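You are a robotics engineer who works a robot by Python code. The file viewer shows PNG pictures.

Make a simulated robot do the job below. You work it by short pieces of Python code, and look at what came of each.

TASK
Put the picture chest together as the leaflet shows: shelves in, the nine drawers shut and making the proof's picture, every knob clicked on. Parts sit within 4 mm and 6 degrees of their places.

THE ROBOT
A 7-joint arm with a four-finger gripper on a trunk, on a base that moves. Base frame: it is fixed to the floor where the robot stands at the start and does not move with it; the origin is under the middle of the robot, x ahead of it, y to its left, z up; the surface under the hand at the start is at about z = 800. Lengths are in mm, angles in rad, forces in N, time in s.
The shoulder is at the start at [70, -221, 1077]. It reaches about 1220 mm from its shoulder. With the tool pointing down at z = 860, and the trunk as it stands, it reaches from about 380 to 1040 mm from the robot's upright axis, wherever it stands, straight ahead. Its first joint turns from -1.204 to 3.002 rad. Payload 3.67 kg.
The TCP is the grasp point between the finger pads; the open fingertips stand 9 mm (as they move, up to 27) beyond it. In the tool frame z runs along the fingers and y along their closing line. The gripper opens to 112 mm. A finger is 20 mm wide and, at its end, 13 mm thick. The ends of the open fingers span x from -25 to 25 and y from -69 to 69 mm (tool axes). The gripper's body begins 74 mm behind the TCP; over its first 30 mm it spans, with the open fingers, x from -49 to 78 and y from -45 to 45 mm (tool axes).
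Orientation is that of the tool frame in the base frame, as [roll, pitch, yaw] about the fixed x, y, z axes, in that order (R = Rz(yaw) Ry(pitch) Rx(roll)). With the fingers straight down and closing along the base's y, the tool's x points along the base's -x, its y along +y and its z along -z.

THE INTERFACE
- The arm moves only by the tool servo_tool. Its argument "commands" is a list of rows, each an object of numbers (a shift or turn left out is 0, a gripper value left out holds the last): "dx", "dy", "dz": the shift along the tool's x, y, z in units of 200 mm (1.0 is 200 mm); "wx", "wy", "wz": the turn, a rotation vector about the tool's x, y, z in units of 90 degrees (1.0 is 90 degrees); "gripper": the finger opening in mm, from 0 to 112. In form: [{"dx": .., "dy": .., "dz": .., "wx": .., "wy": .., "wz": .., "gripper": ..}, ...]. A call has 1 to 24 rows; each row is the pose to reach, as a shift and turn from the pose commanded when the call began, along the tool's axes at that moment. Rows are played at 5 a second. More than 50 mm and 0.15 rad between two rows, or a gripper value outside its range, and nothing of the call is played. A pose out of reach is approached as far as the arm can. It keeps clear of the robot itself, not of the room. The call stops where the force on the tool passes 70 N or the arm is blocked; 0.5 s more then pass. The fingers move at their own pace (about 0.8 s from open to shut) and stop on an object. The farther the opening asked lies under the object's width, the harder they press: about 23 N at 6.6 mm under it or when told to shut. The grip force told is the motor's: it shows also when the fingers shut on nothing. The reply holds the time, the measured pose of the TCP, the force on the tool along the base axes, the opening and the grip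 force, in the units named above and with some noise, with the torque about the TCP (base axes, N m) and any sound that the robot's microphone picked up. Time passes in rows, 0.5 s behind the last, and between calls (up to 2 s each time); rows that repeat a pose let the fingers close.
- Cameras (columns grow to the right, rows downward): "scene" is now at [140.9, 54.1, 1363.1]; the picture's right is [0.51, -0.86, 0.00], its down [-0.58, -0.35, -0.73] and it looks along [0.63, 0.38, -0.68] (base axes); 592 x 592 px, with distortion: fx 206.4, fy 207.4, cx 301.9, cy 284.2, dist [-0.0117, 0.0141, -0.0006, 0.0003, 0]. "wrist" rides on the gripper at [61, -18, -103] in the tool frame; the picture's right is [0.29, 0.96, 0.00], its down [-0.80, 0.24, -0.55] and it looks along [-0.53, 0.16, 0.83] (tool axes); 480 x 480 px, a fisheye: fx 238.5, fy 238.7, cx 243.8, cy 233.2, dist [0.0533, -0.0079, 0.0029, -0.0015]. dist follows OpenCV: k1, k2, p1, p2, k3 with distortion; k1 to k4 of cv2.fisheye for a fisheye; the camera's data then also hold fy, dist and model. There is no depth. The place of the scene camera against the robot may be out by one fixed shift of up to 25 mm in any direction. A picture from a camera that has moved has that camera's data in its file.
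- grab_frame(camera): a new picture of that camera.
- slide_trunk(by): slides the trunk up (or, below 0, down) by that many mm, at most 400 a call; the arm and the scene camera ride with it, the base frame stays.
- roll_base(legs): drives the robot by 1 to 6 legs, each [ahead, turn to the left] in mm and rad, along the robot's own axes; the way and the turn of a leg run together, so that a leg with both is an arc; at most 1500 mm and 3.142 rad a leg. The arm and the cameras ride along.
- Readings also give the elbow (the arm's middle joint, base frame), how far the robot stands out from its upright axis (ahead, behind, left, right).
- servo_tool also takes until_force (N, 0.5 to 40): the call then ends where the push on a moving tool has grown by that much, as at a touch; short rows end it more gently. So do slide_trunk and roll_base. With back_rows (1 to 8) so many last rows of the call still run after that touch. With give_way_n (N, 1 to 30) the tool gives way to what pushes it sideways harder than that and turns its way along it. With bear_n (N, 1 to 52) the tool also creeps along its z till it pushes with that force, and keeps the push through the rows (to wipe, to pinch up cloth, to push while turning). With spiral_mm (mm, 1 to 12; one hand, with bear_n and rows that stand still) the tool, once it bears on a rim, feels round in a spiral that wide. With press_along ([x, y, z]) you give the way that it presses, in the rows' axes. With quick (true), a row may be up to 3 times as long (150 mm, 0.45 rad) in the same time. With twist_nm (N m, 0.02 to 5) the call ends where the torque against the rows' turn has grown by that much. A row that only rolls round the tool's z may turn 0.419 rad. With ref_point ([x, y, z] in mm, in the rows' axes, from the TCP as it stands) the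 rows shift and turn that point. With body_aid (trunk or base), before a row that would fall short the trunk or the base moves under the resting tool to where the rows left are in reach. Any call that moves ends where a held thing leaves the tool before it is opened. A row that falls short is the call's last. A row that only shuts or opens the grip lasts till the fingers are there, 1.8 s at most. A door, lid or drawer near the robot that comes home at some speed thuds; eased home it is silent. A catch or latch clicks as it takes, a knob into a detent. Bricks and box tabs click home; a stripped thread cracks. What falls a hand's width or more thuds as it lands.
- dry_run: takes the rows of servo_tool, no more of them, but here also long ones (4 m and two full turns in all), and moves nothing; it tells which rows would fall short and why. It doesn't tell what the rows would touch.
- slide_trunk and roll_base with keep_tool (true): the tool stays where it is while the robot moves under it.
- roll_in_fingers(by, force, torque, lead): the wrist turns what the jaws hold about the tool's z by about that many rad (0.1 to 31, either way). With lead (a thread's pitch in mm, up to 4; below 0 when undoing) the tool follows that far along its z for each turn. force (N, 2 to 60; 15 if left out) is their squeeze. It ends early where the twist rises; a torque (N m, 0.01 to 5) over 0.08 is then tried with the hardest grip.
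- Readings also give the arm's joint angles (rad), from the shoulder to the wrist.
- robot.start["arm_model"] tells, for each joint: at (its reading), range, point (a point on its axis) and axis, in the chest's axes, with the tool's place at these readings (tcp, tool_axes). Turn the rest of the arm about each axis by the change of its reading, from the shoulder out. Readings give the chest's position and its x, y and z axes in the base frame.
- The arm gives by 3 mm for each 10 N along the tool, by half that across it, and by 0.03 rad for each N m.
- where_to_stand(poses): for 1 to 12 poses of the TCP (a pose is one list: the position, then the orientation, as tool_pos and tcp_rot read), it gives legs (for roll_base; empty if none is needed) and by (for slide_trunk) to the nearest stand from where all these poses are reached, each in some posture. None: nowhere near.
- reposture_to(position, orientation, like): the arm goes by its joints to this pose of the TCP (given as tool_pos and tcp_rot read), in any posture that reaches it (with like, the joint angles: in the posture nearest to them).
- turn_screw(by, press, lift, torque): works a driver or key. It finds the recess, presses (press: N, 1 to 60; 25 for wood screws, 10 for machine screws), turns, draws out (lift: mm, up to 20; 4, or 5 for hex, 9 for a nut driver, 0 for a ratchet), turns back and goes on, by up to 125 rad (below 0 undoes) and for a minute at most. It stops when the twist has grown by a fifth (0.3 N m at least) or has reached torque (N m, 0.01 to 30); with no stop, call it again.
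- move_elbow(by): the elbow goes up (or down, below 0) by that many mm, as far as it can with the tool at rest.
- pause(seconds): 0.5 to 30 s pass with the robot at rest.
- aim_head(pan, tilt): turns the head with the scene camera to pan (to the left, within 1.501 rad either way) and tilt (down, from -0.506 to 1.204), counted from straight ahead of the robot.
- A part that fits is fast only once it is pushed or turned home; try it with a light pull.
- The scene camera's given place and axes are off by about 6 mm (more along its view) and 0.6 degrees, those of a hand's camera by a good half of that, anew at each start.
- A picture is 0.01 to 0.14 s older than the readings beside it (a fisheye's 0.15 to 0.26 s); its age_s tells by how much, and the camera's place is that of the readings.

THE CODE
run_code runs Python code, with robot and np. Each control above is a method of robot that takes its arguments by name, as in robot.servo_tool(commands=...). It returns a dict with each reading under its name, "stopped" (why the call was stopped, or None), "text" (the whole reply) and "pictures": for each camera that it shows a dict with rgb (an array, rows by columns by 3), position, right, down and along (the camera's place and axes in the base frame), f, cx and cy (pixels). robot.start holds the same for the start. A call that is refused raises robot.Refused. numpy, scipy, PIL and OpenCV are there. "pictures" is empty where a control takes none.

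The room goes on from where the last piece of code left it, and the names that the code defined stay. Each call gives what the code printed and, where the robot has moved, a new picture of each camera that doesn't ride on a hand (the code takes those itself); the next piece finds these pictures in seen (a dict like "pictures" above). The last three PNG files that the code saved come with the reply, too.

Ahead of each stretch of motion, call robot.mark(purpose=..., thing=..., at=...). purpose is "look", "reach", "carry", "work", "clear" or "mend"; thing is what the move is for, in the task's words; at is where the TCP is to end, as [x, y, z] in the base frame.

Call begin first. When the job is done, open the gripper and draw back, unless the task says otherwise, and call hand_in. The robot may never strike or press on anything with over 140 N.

Request:
begin()

```text
The code runs in /workdir/runs/start0.
clock: 0.0
tool_pos: [210.7, 386.9, 1248.0]
tcp_rot: [3.141, -0.001, -3.141]
force: [0.3, 0.1, 0.6]
moment: [0.02, 0.0, -0.01]
grip_width: 112.1
grip_force: 0.0
joint angles: [2.628, -0.202, 1.705, 1.637, 2.599, 1.405, -1.318]
elbow: [313.2, -86.4, 1516.9]
trunk travel left (down, up): [-525.0, 315.0]
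robot x, y, heading: [-1.3, -2.2, -0.003]
stands out: [400.0, 280.0, 465.0, 301.0]
chest position: [0.0, -0.3, 1076.7]
chest axes: [[1.0, 0.0, -0.0001], [0.0, 1.0, 0.0], [0.0001, 0.0, 1.0]]
head pan, tilt: [0.538, 0.747]
at 0 s; pictures: scene
```

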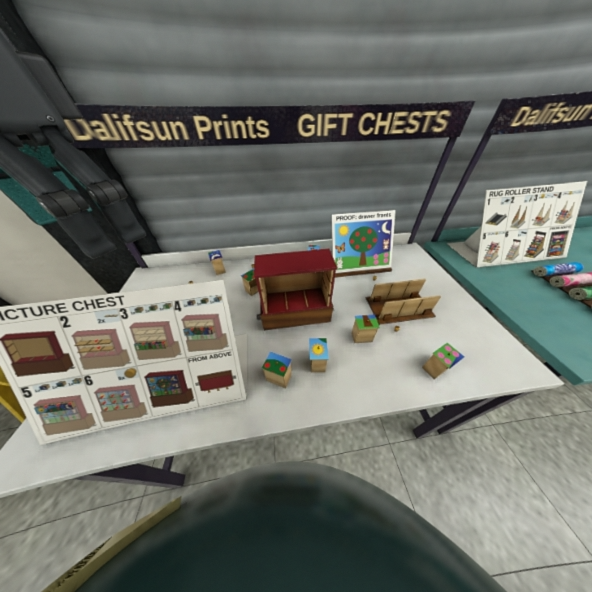

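```python
import numpy as np, cv2, os, pickle
from PIL import Image
print(os.getcwd())
s=robot.start
for k,v in s.items():
    if k=='pictures':
        for c,p in v.items():
            print(c,{kk:(vv if kk!='rgb' else vv.shape) for kk,vv in p.items()})
    else: print(k,v)
print([m for m in dir(robot) if not m.startswith('_')])
im=s['pictures']['scene']['rgb']
def crop(im,x0,y0,x1,y1,sc,fn):
    c=cv2.resize(im[y0:y1,x0:x1],None,fx=sc,fy=sc,interpolation=cv2.INTER_CUBIC)
    Image.fromarray(c).save(fn)
crop(im,0,270,260,450,5,'a.png')
crop(im,180,200,480,400,4.5,'b.png')
```

```text
/workdir/runs/start0
stopped None
text clock: 0.0
tool_pos: [210.7, 386.9, 1248.0]
tcp_rot: [3.141, -0.001, -3.141]
force: [0.3, 0.1, 0.6]
moment: [0.02, 0.0, -0.01]
grip_width: 112.1
grip_force: 0.0
joint angles: [2.628, -0.202, 1.705, 1.637, 2.599, 1.405, -1.318]
elbow: [313.2, -86.4, 1516.9]
trunk travel left (down, up): [-525.0, 315.0]
robot x, y, heading: [-1.3, -2.2, -0.003]
stands out: [400.0, 280.0, 465.0, 301.0]
chest position: [0.0, -0.3, 1076.7]
chest axes: [[1.0, 0.0, -0.0001], [0.0, 1.0, 0.0], [0.0001, 0.0, 1.0]]
head pan, tilt: [0.538, 0.747]
clock 0.0
tool_pos [210.7, 386.9, 1248.0]
tcp_rot [3.141, -0.001, -3.141]
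force [0.3, 0.1, 0.6]
moment [0.02, 0.0, -0.01]
grip_width 112.1
grip_force 0.0
joint angles [2.628, -0.202, 1.705, 1.637, 2.599, 1.405, -1.318]
elbow [313.2, -86.4, 1516.9]
trunk travel left (down, up) [-525.0, 315.0]
robot x, y, heading [-1.3, -2.2, -0.003]
stands out [400.0, 280.0, 465.0, 301.0]
chest position [0.0, -0.3, 1076.7]
chest axes [[1.0, 0.0, -0.0001], [0.0, 1.0, 0.0], [0.0001, 0.0, 1.0]]
head pan, tilt [0.538, 0.747]
scene {'position': array([ 140.9,   54.1, 1363.1]), 'right': array([ 0.512, -0.859,  0.   ]), 'down': array([-0.5839, -0.348 , -0.7334]), 'along': array([ 0.63  ,  0.3755, -0.6798]), 'f': 206.4, 'cx': 301.9, 'cy': 284.2, 'fy': 207.4, 'dist': array([-0.0117,  0.0141, -0.0006,  0.0003,  0.    ]), 'model': 'radial', 'age_s': 0.052, 'rgb': (592, 592, 3)}
wrist {'position': array([ 149.5,  366.9, 1348.5]), 'right': array([-0.2888,  0.9574, -0.0012]), 'down': array([0.7969, 0.2411, 0.5539]), 'along': array([ 0.5305,  0.1591, -0.8326]), 'f': 238.5, 'cx': 243.8, 'cy': 233.2, 'fy': 238.7, 'dist': array([ 0.0533, -0.0079,  0.0029, -0.0015]), 'model': 'fisheye', 'age_s': 0.23, 'rgb': (480, 480, 3)}
arm_model {'at': [2.62881, -0.20211, 1.70588, 1.63764, 2.59845, 1.40586, -1.3179], 'range': [[-1.15192, 2.96706], [-0.40143, 2.56563], [-2.56563, 2.56563], [0.03491, 2.51327], [-2.86234, 2.86234], [-2.00713, 2.00713], [-3.00197, 3.00197]], 'point': [[69.9, -136.2, 0.1], [69.9, -221.5, 0.1], [144.9, -190.2, 133.3], [311.9, -81.6, 440.1], [291.1, 74.8, 445.8], [210.6, 386.6, 392.2], [210.6, 386.6, 337.2]], 'axis': [[0.0, -1.0, 0.0], [0.8714, 0.0, -0.4906], [0.4806, 0.2008, 0.8537], [-0.8502, -0.132, 0.5097], [-0.2466, 0.9551, -0.164], [-0.9682, -0.25, -0.0001], [0.0001, 0.0002, -1.0]], 'slides': [False, False, False, False, False, False, False], 'tcp': [210.6, 386.6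, 170.7], 'tool_axes': [[-1.0, 0.0002, -0.0001], [0.0002, 1.0, 0.0002], [0.0001, 0.0002, -1.0]]}
['Refused', 'start']
at 0 s; pictures: a.png, b.png
```

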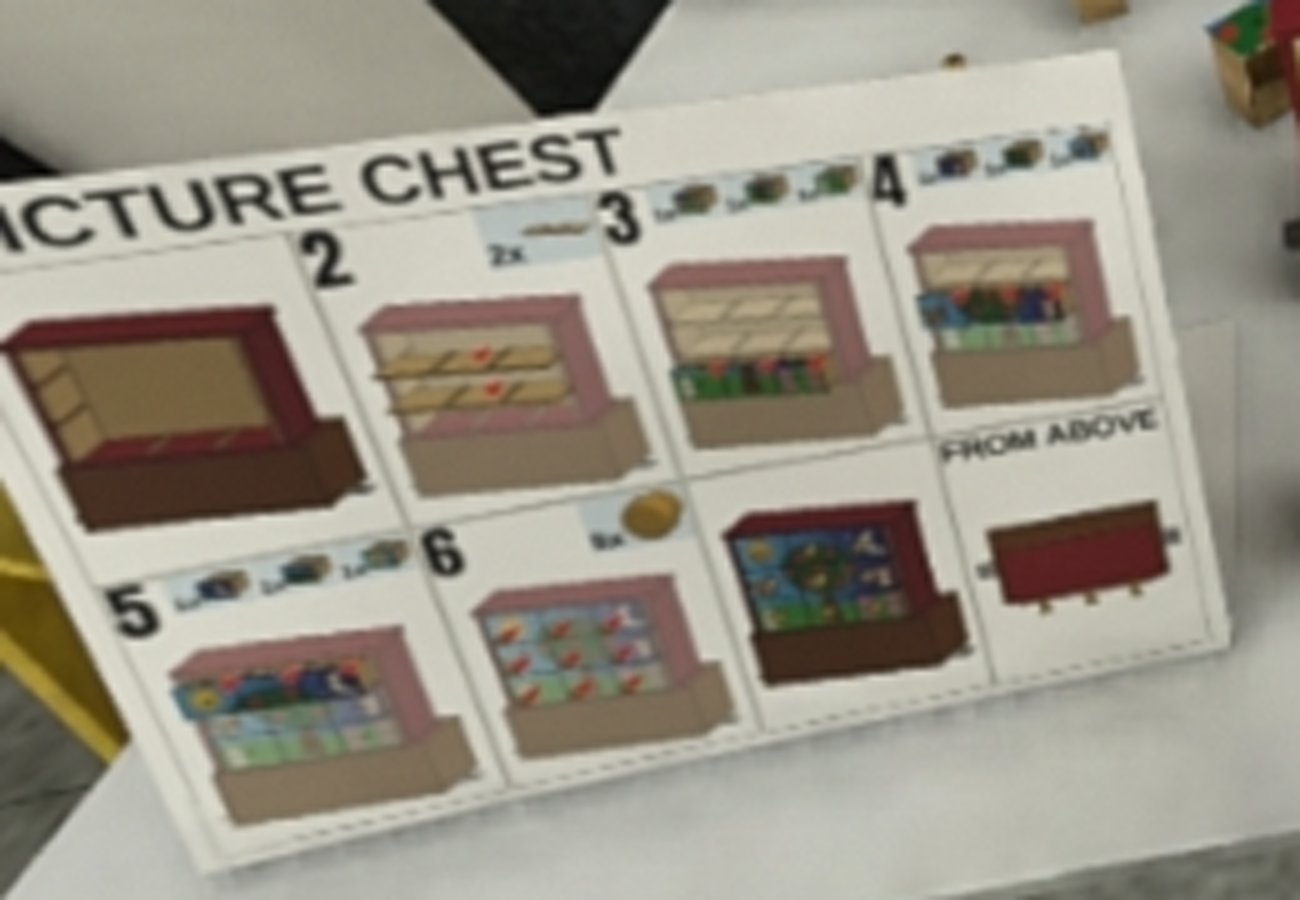

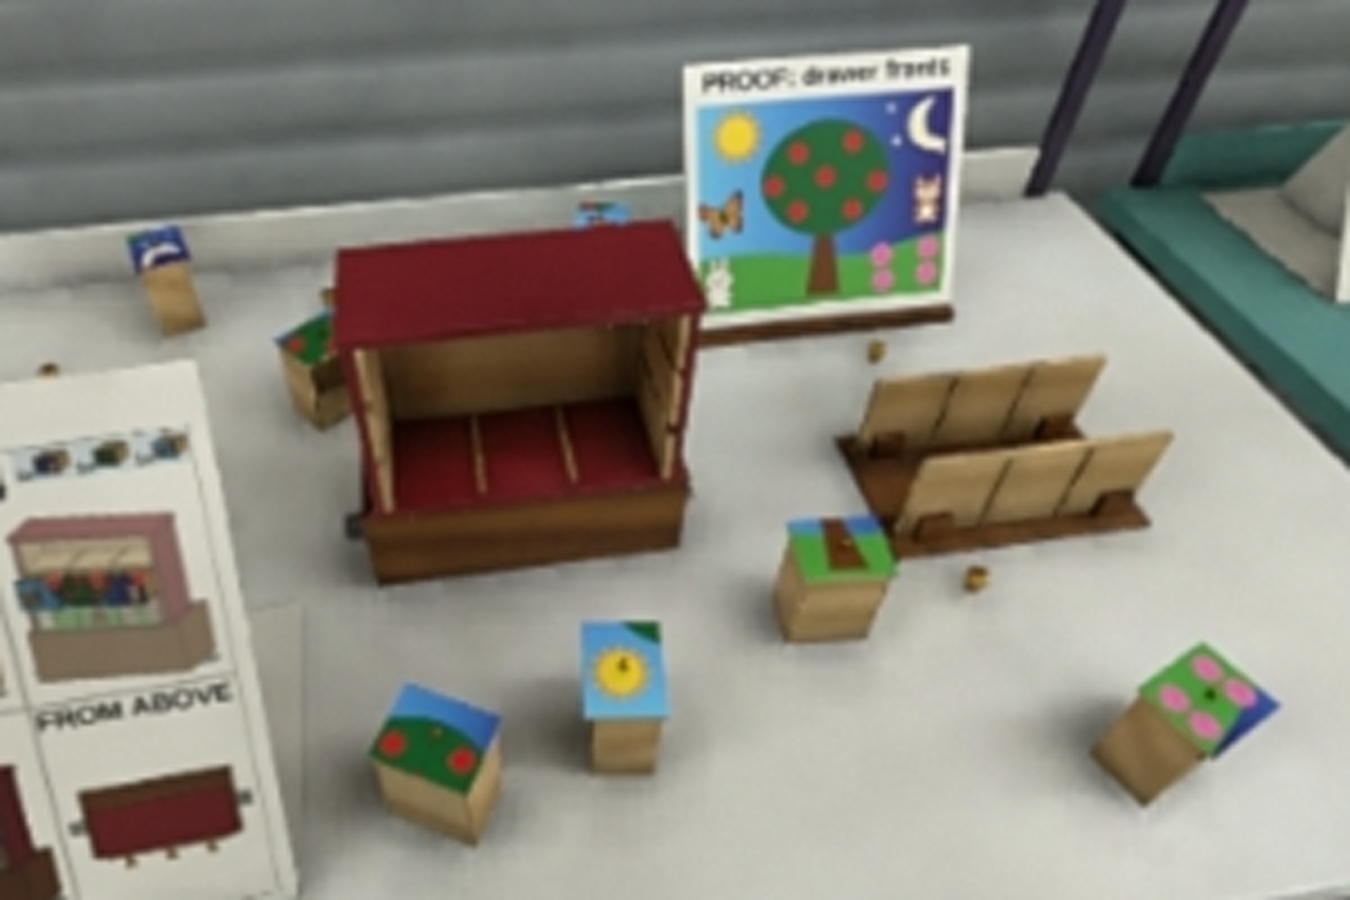

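```python
r=robot.grab_frame(camera='wrist')
print(r.keys()); print(r['text'])
w=r['pictures']['wrist']
Image.fromarray(cv2.resize(w['rgb'],None,fx=2.5,fy=2.5,interpolation=cv2.INTER_CUBIC)).save('a.png')
print({k:v for k,v in w.items() if k!='rgb'})
```

```text
dict_keys(['stopped', 'text', 'taken', 'pictures'])
taken
{'position': array([ 149.5,  366.9, 1348.5]), 'right': array([-0.2888,  0.9574, -0.0012]), 'down': array([0.7969, 0.2411, 0.5539]), 'along': array([ 0.5305,  0.1591, -0.8326]), 'f': 238.5, 'cx': 243.8, 'cy': 233.2, 'fy': 238.7, 'dist': array([ 0.0533, -0.0079,  0.0029, -0.0015]), 'model': 'fisheye', 'age_s': 0.23}
at 0 s; pictures: a.png
```

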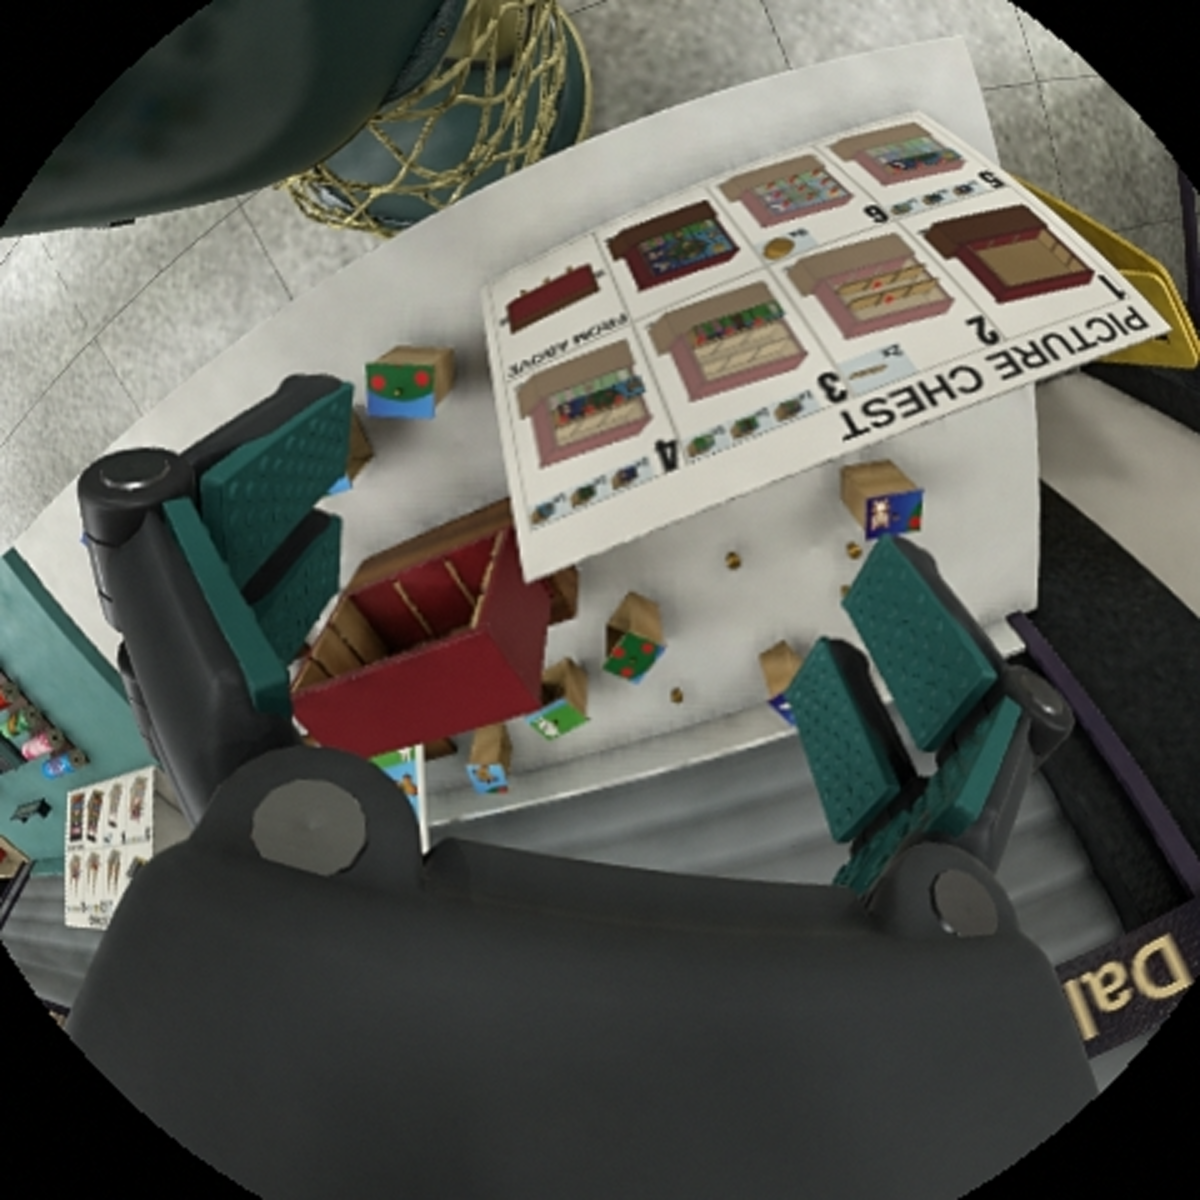

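```python
lib = r'''
import numpy as np, cv2, pickle
from PIL import Image
from scipy.spatial.transform import Rotation as Rot
from scipy.optimize import least_squares
np.set_printoptions(precision=2,suppress=True,linewidth=150)
def Rcam(p): return np.array([p['right'],p['down'],p['along']],float).T
def Kof(p): return np.array([[p['f'],0,p['cx']],[0,p['fy'],p['cy']],[0,0,1.]])
def proj(p,X):
    X=np.asarray(X,float); one=X.ndim==1; X=X.reshape(-1,3)
    c=(X-p['position'])@Rcam(p); d=p['dist']
    if p['model']=='fisheye':
        r=np.hypot(c[:,0],c[:,1])+1e-12; th=np.arctan2(r,c[:,2])
        td=th*(1+d[0]*th**2+d[1]*th**4+d[2]*th**6+d[3]*th**8)
        u=np.c_[p['f']*td*c[:,0]/r+p['cx'],p['fy']*td*c[:,1]/r+p['cy']]
    else:
        x=c[:,0]/c[:,2];y=c[:,1]/c[:,2];r2=x*x+y*y
        k=1+d[0]*r2+d[1]*r2**2+d[4]*r2**3
        xd=x*k+2*d[2]*x*y+d[3]*(r2+2*x*x); yd=y*k+d[2]*(r2+2*y*y)+2*d[3]*x*y
        u=np.c_[p['f']*xd+p['cx'],p['fy']*yd+p['cy']]
    return u[0] if one else u
def ray(p,uv):
    uv=np.asarray(uv,float); one=uv.ndim==1; uv=uv.reshape(-1,2); d=p['dist']
    xd=(uv[:,0]-p['cx'])/p['f']; yd=(uv[:,1]-p['cy'])/p['fy']
    if p['model']=='fisheye':
        td=np.hypot(xd,yd)+1e-12; th=td.copy()
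        for i in range(30): th=td/(1+d[0]*th**2+d[1]*th**4+d[2]*th**6+d[3]*th**8)
        c=np.c_[np.sin(th)*xd/td,np.sin(th)*yd/td,np.cos(th)]
    else:
        x,y=xd.copy(),yd.copy()
        for i in range(50):
            r2=x*x+y*y;k=1+d[0]*r2+d[1]*r2**2+d[4]*r2**3
            x,y=(xd-2*d[2]*x*y-d[3]*(r2+2*x*x))/k,(yd-d[2]*(r2+2*y*y)-2*d[3]*x*y)/k
        c=np.c_[x,y,np.ones_like(x)]; c/=np.linalg.norm(c,axis=1)[:,None]
    v=c@Rcam(p).T; v/=np.linalg.norm(v,axis=1)[:,None]
    return v[0] if one else v
def onz(p,uv,z):
    v=ray(p,uv); t=(z-p['position'][2])/v[...,2]
    return p['position']+v*np.asarray(t)[...,None]
def onplane(p,uv,P0,n):
    v=ray(p,uv); n=np.asarray(n,float); t=((np.asarray(P0)-p['position'])@n)/(v@n)
    return p['position']+v*np.asarray(t)[...,None]
def tri(obs):
    A=np.zeros((3,3));b=np.zeros(3)
    for p,uv in obs:
        v=ray(p,uv);M=np.eye(3)-np.outer(v,v);A+=M;b+=M@p['position']
    X=np.linalg.solve(A,b)
    return X,[np.round(proj(p,X)-uv,1) for p,uv in obs]
def crop(im,x0,y0,x1,y1,sc,fn,grid=0,gamma=1.0,pts=None,lines=None):
    im=np.asarray(im,np.float32)
    W=int((x1-x0)*sc);H=int((y1-y0)*sc)
    M=np.array([[1/sc,0,x0],[0,1/sc,y0]])
    c=cv2.warpAffine(im,M,(W,H),flags=cv2.INTER_CUBIC|cv2.WARP_INVERSE_MAP)
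    c=(255*(np.clip(c,0,255)/255)**gamma).astype(np.uint8).copy()
    if grid:
        for x in range(int(np.ceil(x0/grid))*grid,int(x1),grid):
            X=int((x-x0)*sc);cv2.line(c,(X,0),(X,8),(255,255,0),1);cv2.putText(c,str(x),(X+2,20),0,0.4,(255,255,0),1)
        for y in range(int(np.ceil(y0/grid))*grid,int(y1),grid):
            Y=int((y-y0)*sc);cv2.line(c,(0,Y),(8,Y),(255,255,0),1);cv2.putText(c,str(y),(10,Y+4),0,0.4,(255,255,0),1)
    if pts is not None:
        for q in np.reshape(pts,(-1,2)): cv2.circle(c,(int(round((q[0]-x0)*sc*16)),int(round((q[1]-y0)*sc*16))),32,(255,0,255),1,cv2.LINE_AA,4)
    if lines is not None:
        for L in lines:
            cv2.polylines(c,[np.round((np.asarray(L)-[x0,y0])*sc*16).astype(np.int32)],False,(0,255,255),1,cv2.LINE_AA,4)
    if fn: Image.fromarray(c).save(fn)
    return c
def ortho(p,O,ex,ey,w,h,sc,fn=None,gamma=1.0):
    # picture of the plane O + a*ex + b*ey ; column = a*sc, row = b*sc
    a,b=np.meshgrid(np.arange(int(w*sc))/sc,np.arange(int(h*sc))/sc)
    X=np.asarray(O,float)+a[...,None]*np.asarray(ex,float)+b[...,None]*np.asarray(ey,float)
    u=proj(p,X.reshape(-1,3)).reshape(a.shape+(2,)).astype(np.float32)
    c=cv2.remap(np.asarray(p['rgb'],np.float32),u[...,0],u[...,1],cv2.INTER_CUBIC)
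    c=(255*(np.clip(c,0,255)/255)**gamma).astype(np.uint8).copy()
    if fn: Image.fromarray(c).save(fn)
    return c
'''
open('lib.py','w').write(lib); exec(lib)
PIC={}
def snap(cam,name=None,n=6):
    ps=[robot.grab_frame(camera=cam)['pictures'][cam] for i in range(n)]
    p=dict(ps[-1]); p['rgb']=np.mean([q['rgb'].astype(np.float32) for q in ps],0)
    for k in ['position','right','down','along']: p[k]=np.mean([q[k] for q in ps],0)
    if name: PIC[name]=p
    return p
s0=snap('scene','s0',10); w0=snap('wrist','w0',10)
crop(s0['rgb'],190,200,350,400,7,'a.png',10)
crop(s0['rgb'],320,200,480,400,7,'b.png',10)
print(np.std([robot.grab_frame(camera='scene')['pictures']['scene']['rgb'].astype(float) for i in range(4)],0).mean())
for nm,uv in dict(chestL=(264,329.5),chestR=(331,321.5),tabR=(563,385),tabL=(0,497),back=(415,243),backL=(140,268),leaf=(246,399),leafL=(41,444)).items(): print(nm,onz(s0,uv,800))
```

```text
0.6028535652137775
chestL [414.42 360.59 800.  ]
chestR [555.08 187.05 800.  ]
tabR [ 679.85 -412.11  800.  ]
tabL [-114.42  548.51  800.  ]
back [1223.96   25.87  800.  ]
backL [ 387.69 1029.02  800.  ]
leaf [227.1  269.38 800.  ]
leafL [-57.4  589.34 800.  ]
at 0 s; pictures: a.png, b.png
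```

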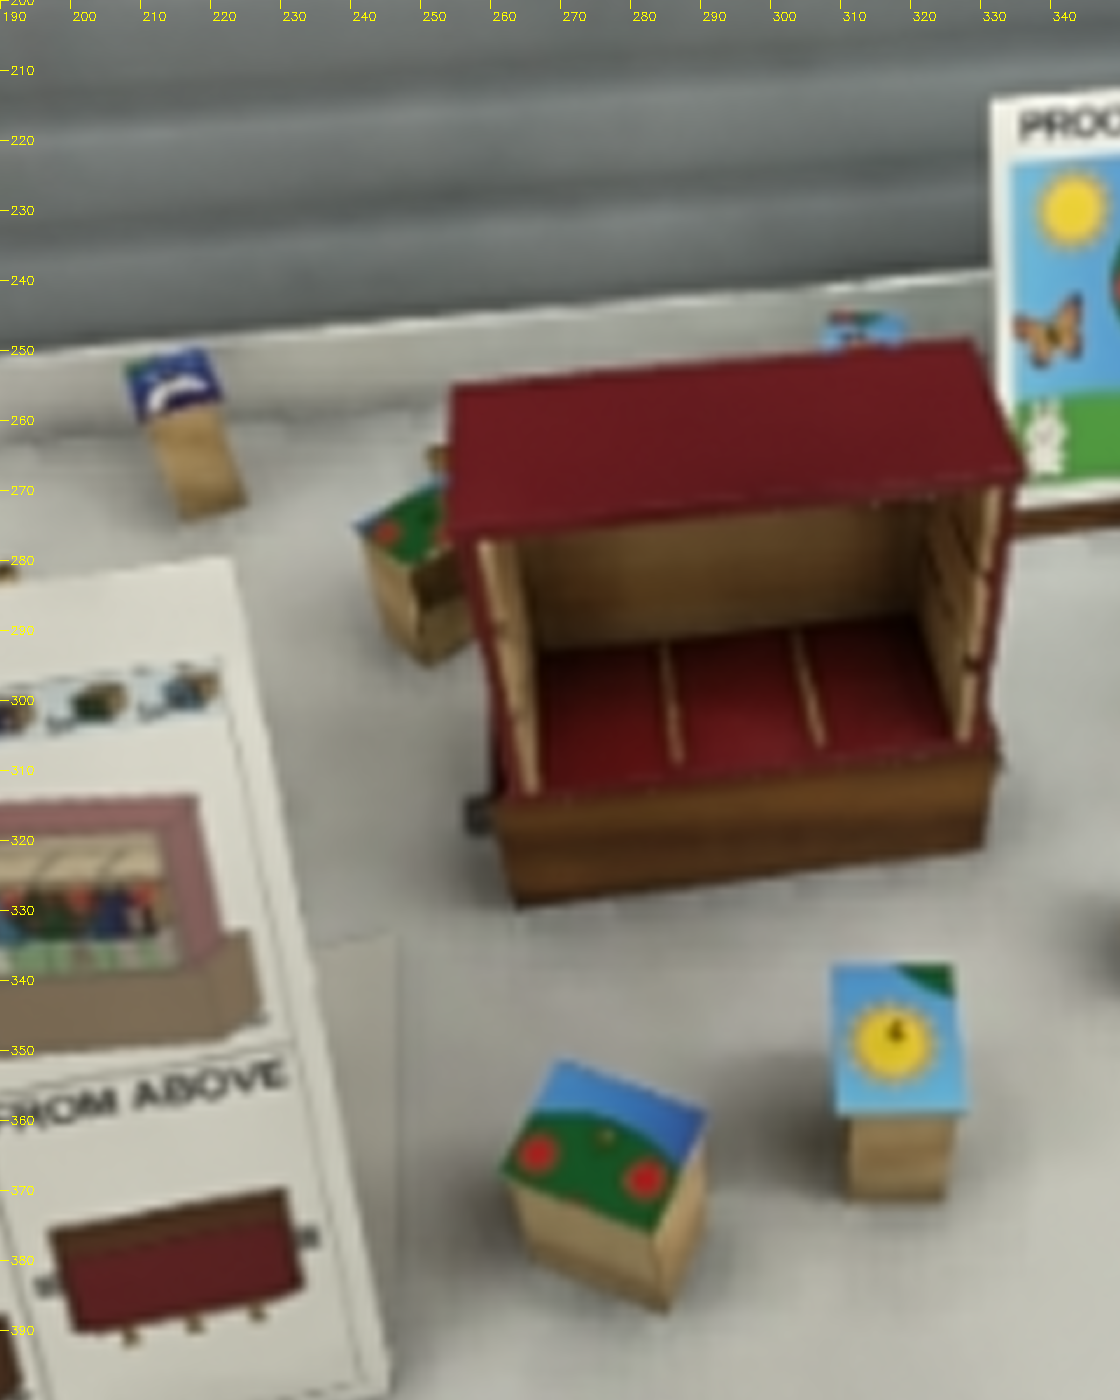

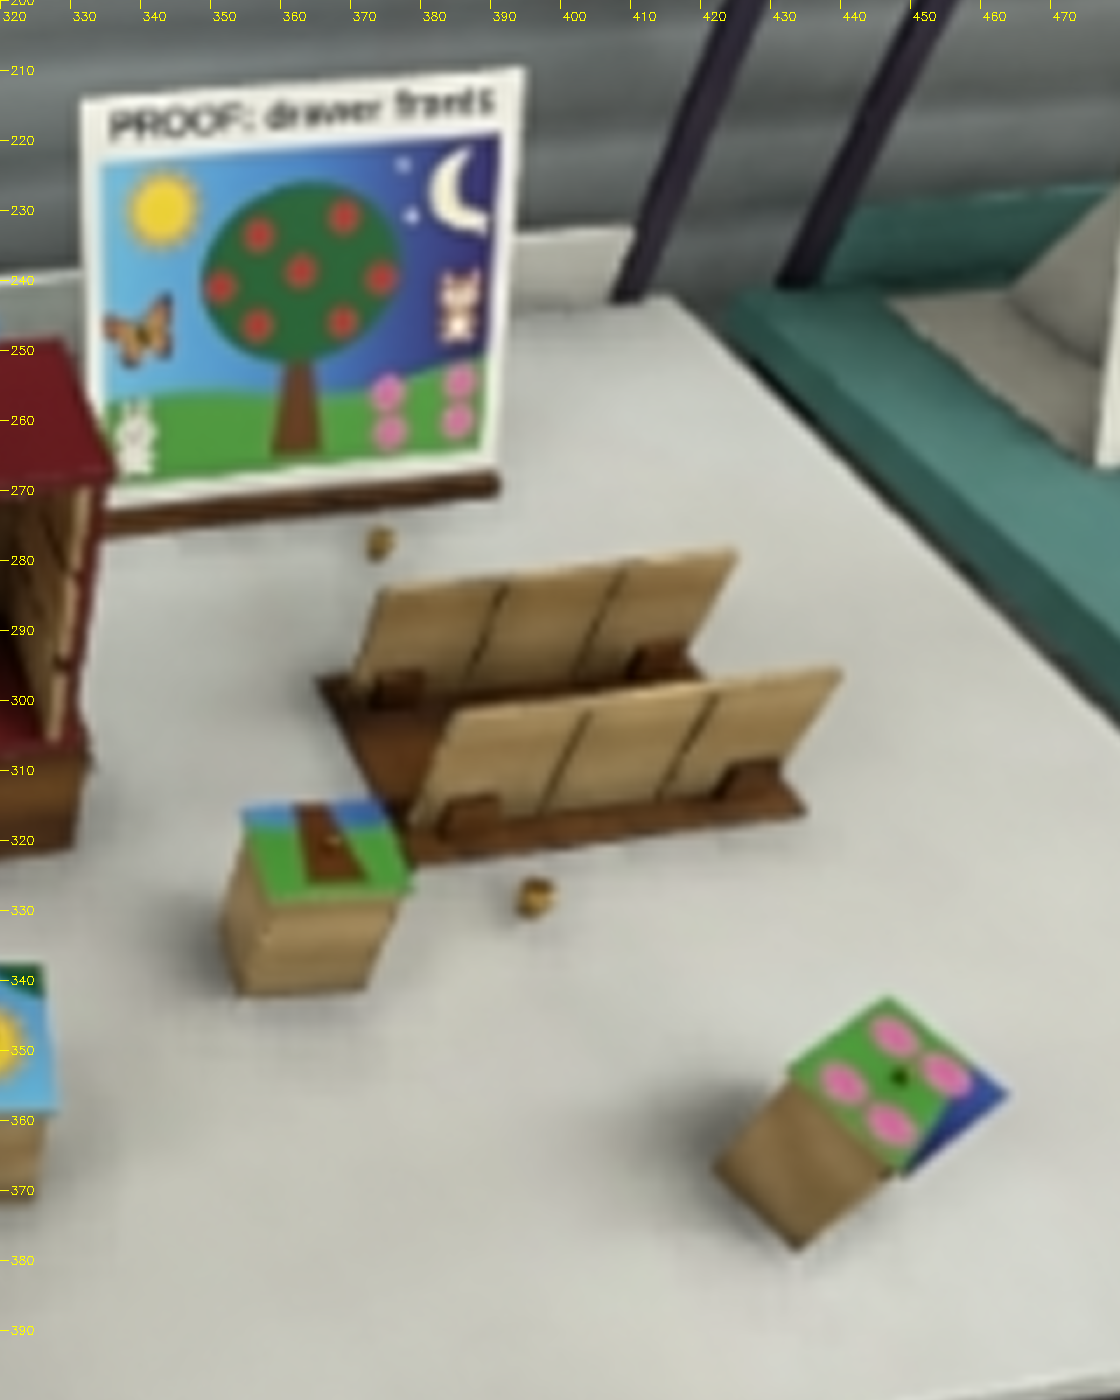

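```python
crop(w0['rgb'],180,30,480,250,4.5,'a.png',10)
crop(w0['rgb'],100,130,420,350,4.5,'b.png',10)
# plan view
c=ortho(s0,[1300,1100,800],[0,-1,0],[-1,0,0],1600,1500,0.8)
for x in range(-200,1301,100): cv2.line(c,(0,int((1300-x)*.8)),(12,int((1300-x)*.8)),(255,255,0));cv2.putText(c,str(x),(14,int((1300-x)*.8)+4),0,.4,(255,255,0))
for y in range(-500,1101,100): cv2.line(c,(int((1100-y)*.8),0),(int((1100-y)*.8),12),(255,255,0));cv2.putText(c,str(y),(int((1100-y)*.8),24),0,.4,(255,255,0))
Image.fromarray(c).save('c.png')
```

```text
at 0 s; pictures: a.png, b.png, c.png
```

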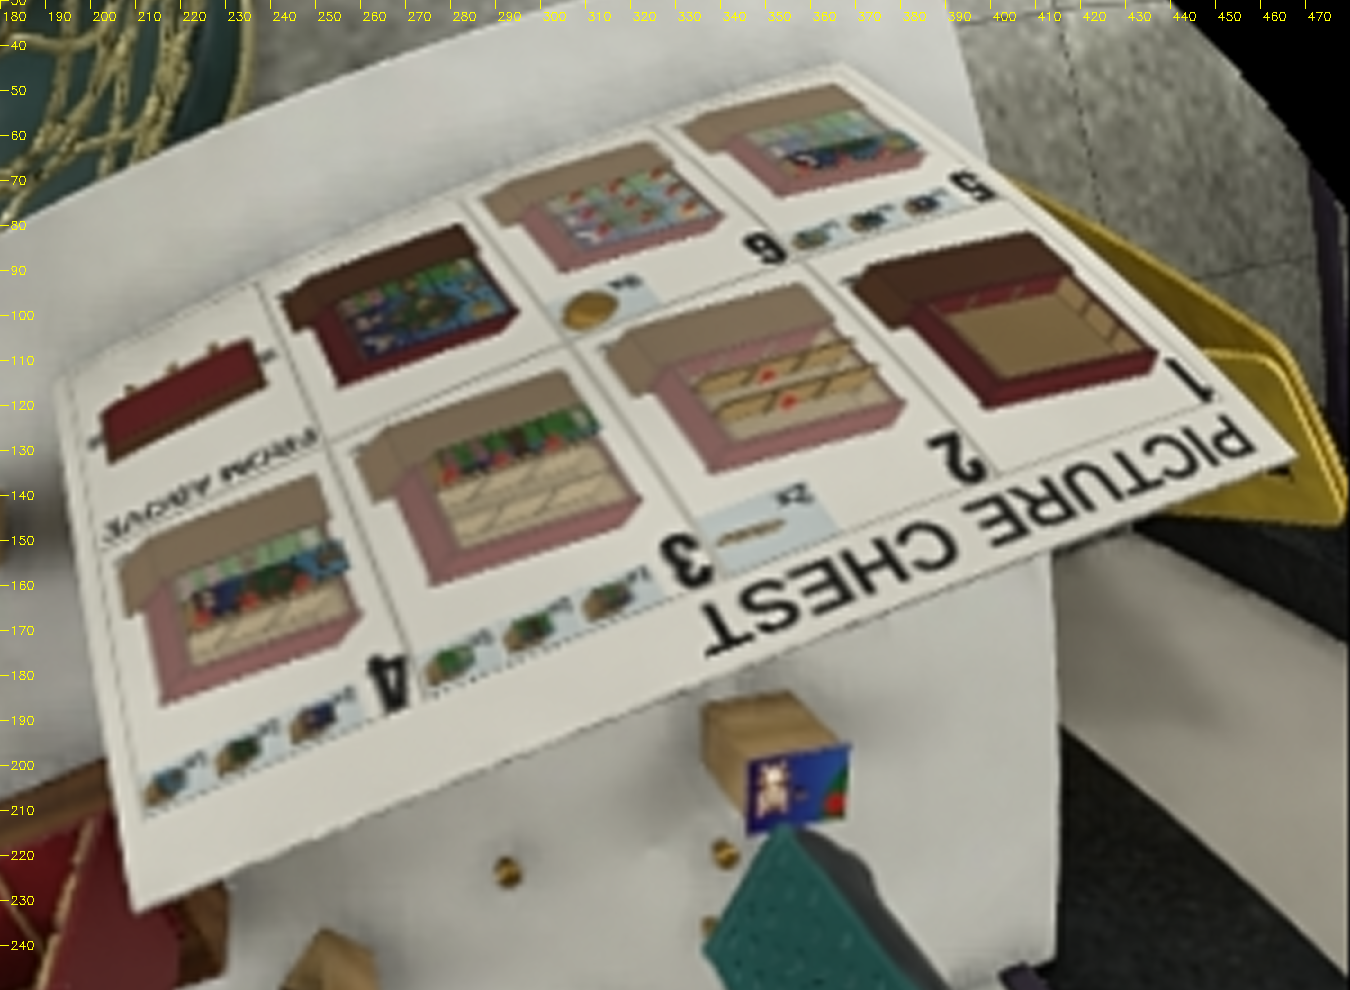

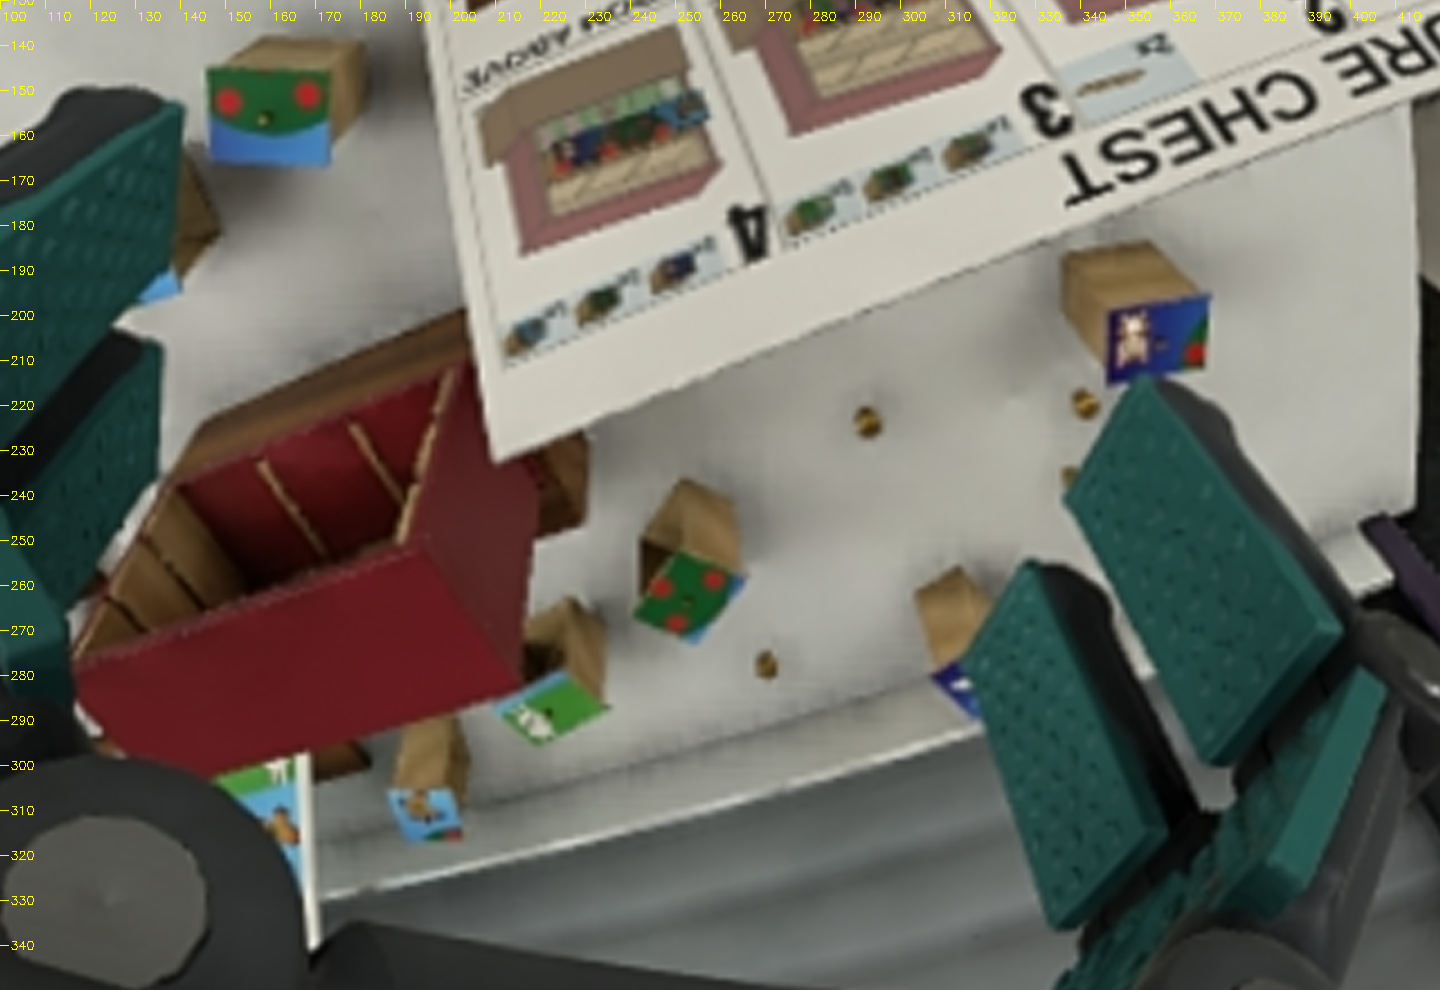

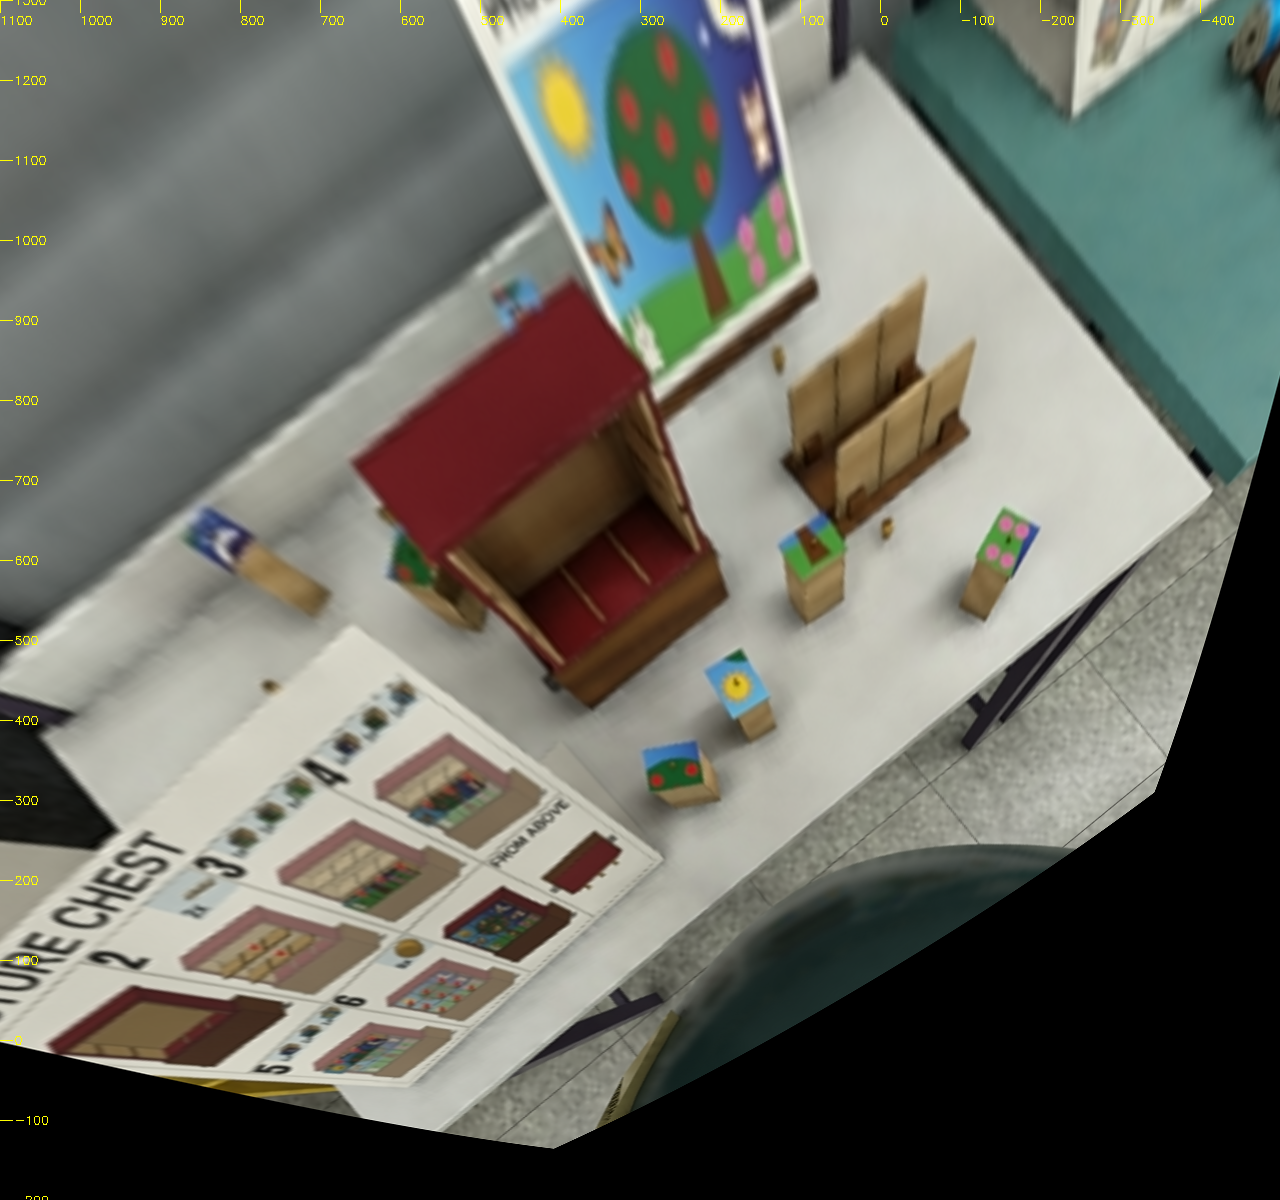

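```python
M={'topFL':((254,275.3),(194.5,249)),'topBL':((254.5,255.2),(215.5,281)),'topFR':((336,267),(116,277)),
'lfTR':((223,279.7),(209.5,232.7)),'lfBR':((246,399),(192,114)),'lfBL':((41,444.5),(367.5,44)),
'd1':((270,351.5),(173,167)),'d2':((291,358.7),(146.3,166.5)),'d3':((283.5,376),(146,145)),'d4':((261.5,367),(173.3,145.5)),
'knob':((251.8,265.5),(270,277.7)),'moon':((215.7,274.5),(313,255.7)),'mid':((251,295),(252.5,236.3)),'rib1':((286.8,309),(178,224)),'rib2':((307.3,306.5),(158,232.5))}
for k,(a,b) in M.items(): print(k,*tri([(s0,a),(w0,b)]))
TR=tri([(s0,M['lfTR'][0]),(w0,M['lfTR'][1])])[0];BR=tri([(s0,M['lfBR'][0]),(w0,M['lfBR'][1])])[0];BL=tri([(s0,M['lfBL'][0]),(w0,M['lfBL'][1])])[0]
ex=(BR-BL)/np.linalg.norm(BR-BL);ey=(BR-TR)/np.linalg.norm(BR-TR)
print(np.linalg.norm(BR-BL),np.linalg.norm(BR-TR),ex,ey)
O=TR-(BR-BL)
ortho(w0,O,ex,ey,np.linalg.norm(BR-BL),np.linalg.norm(BR-TR),3.6,'a.png',0.8)
ortho(s0,O,ex,ey,np.linalg.norm(BR-BL),np.linalg.norm(BR-TR),3.6,'b.png',0.8)
```

```text
topFL [ 413.15  356.61 1028.56] [array([-0.6,  1.3]), array([-0.5,  1.9])]
topBL [ 476.08  408.1  1031.38] [array([-0.6,  1.5]), array([-0.5,  2.2])]
topFR [ 558.16  199.25 1015.91] [array([-0.9,  2.4]), array([-0.9,  3. ])]
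lfTR [ 342.09  373.7  1065.57] [array([ 0.2, -0.4]), array([ 0.2, -0.6])]
lfBR [228.29 270.12 798.16] [array([ 0.2, -0.4]), array([ 0.1, -0.4])]
lfBL [-56.11 587.32 800.38] [array([ 1.1, -0.7]), array([ 0.3, -0.5])]
d1 [335.47 266.33 870.54] [array([ 0.2, -0.3]), array([ 0.1, -0.4])]
d2 [346.81 207.96 872.77] [array([ 0.3, -0.6]), array([ 0.2, -0.8])]
d3 [301.32 200.2  870.31] [array([ 0.2, -0.4]), array([ 0.1, -0.5])]
d4 [290.33 258.78 870.87] [array([-0. ,  0.1]), array([0., 0.])]
knob [625.7  593.23 822.24] [array([-0.5,  1.2]), array([-0.4,  1.7])]
moon [510.69 687.4  816.63] [array([-0.5,  0.9]), array([-0.4,  1.4])]
mid [506.22 498.1  801.05] [array([-0.5,  1. ]), array([-0.4,  1.4])]
rib1 [466.01 301.38 884.27] [array([-0.1,  0.2]), array([-0.1,  0.3])]
rib2 [508.83 254.76 879.82] [array([-0.2,  0.5]), array([-0.1,  0.6])]
426.03789813561485 308.52488127321476 [ 0.67 -0.74 -0.01] [-0.37 -0.34 -0.87]
at 0 s; pictures: a.png, b.png
```

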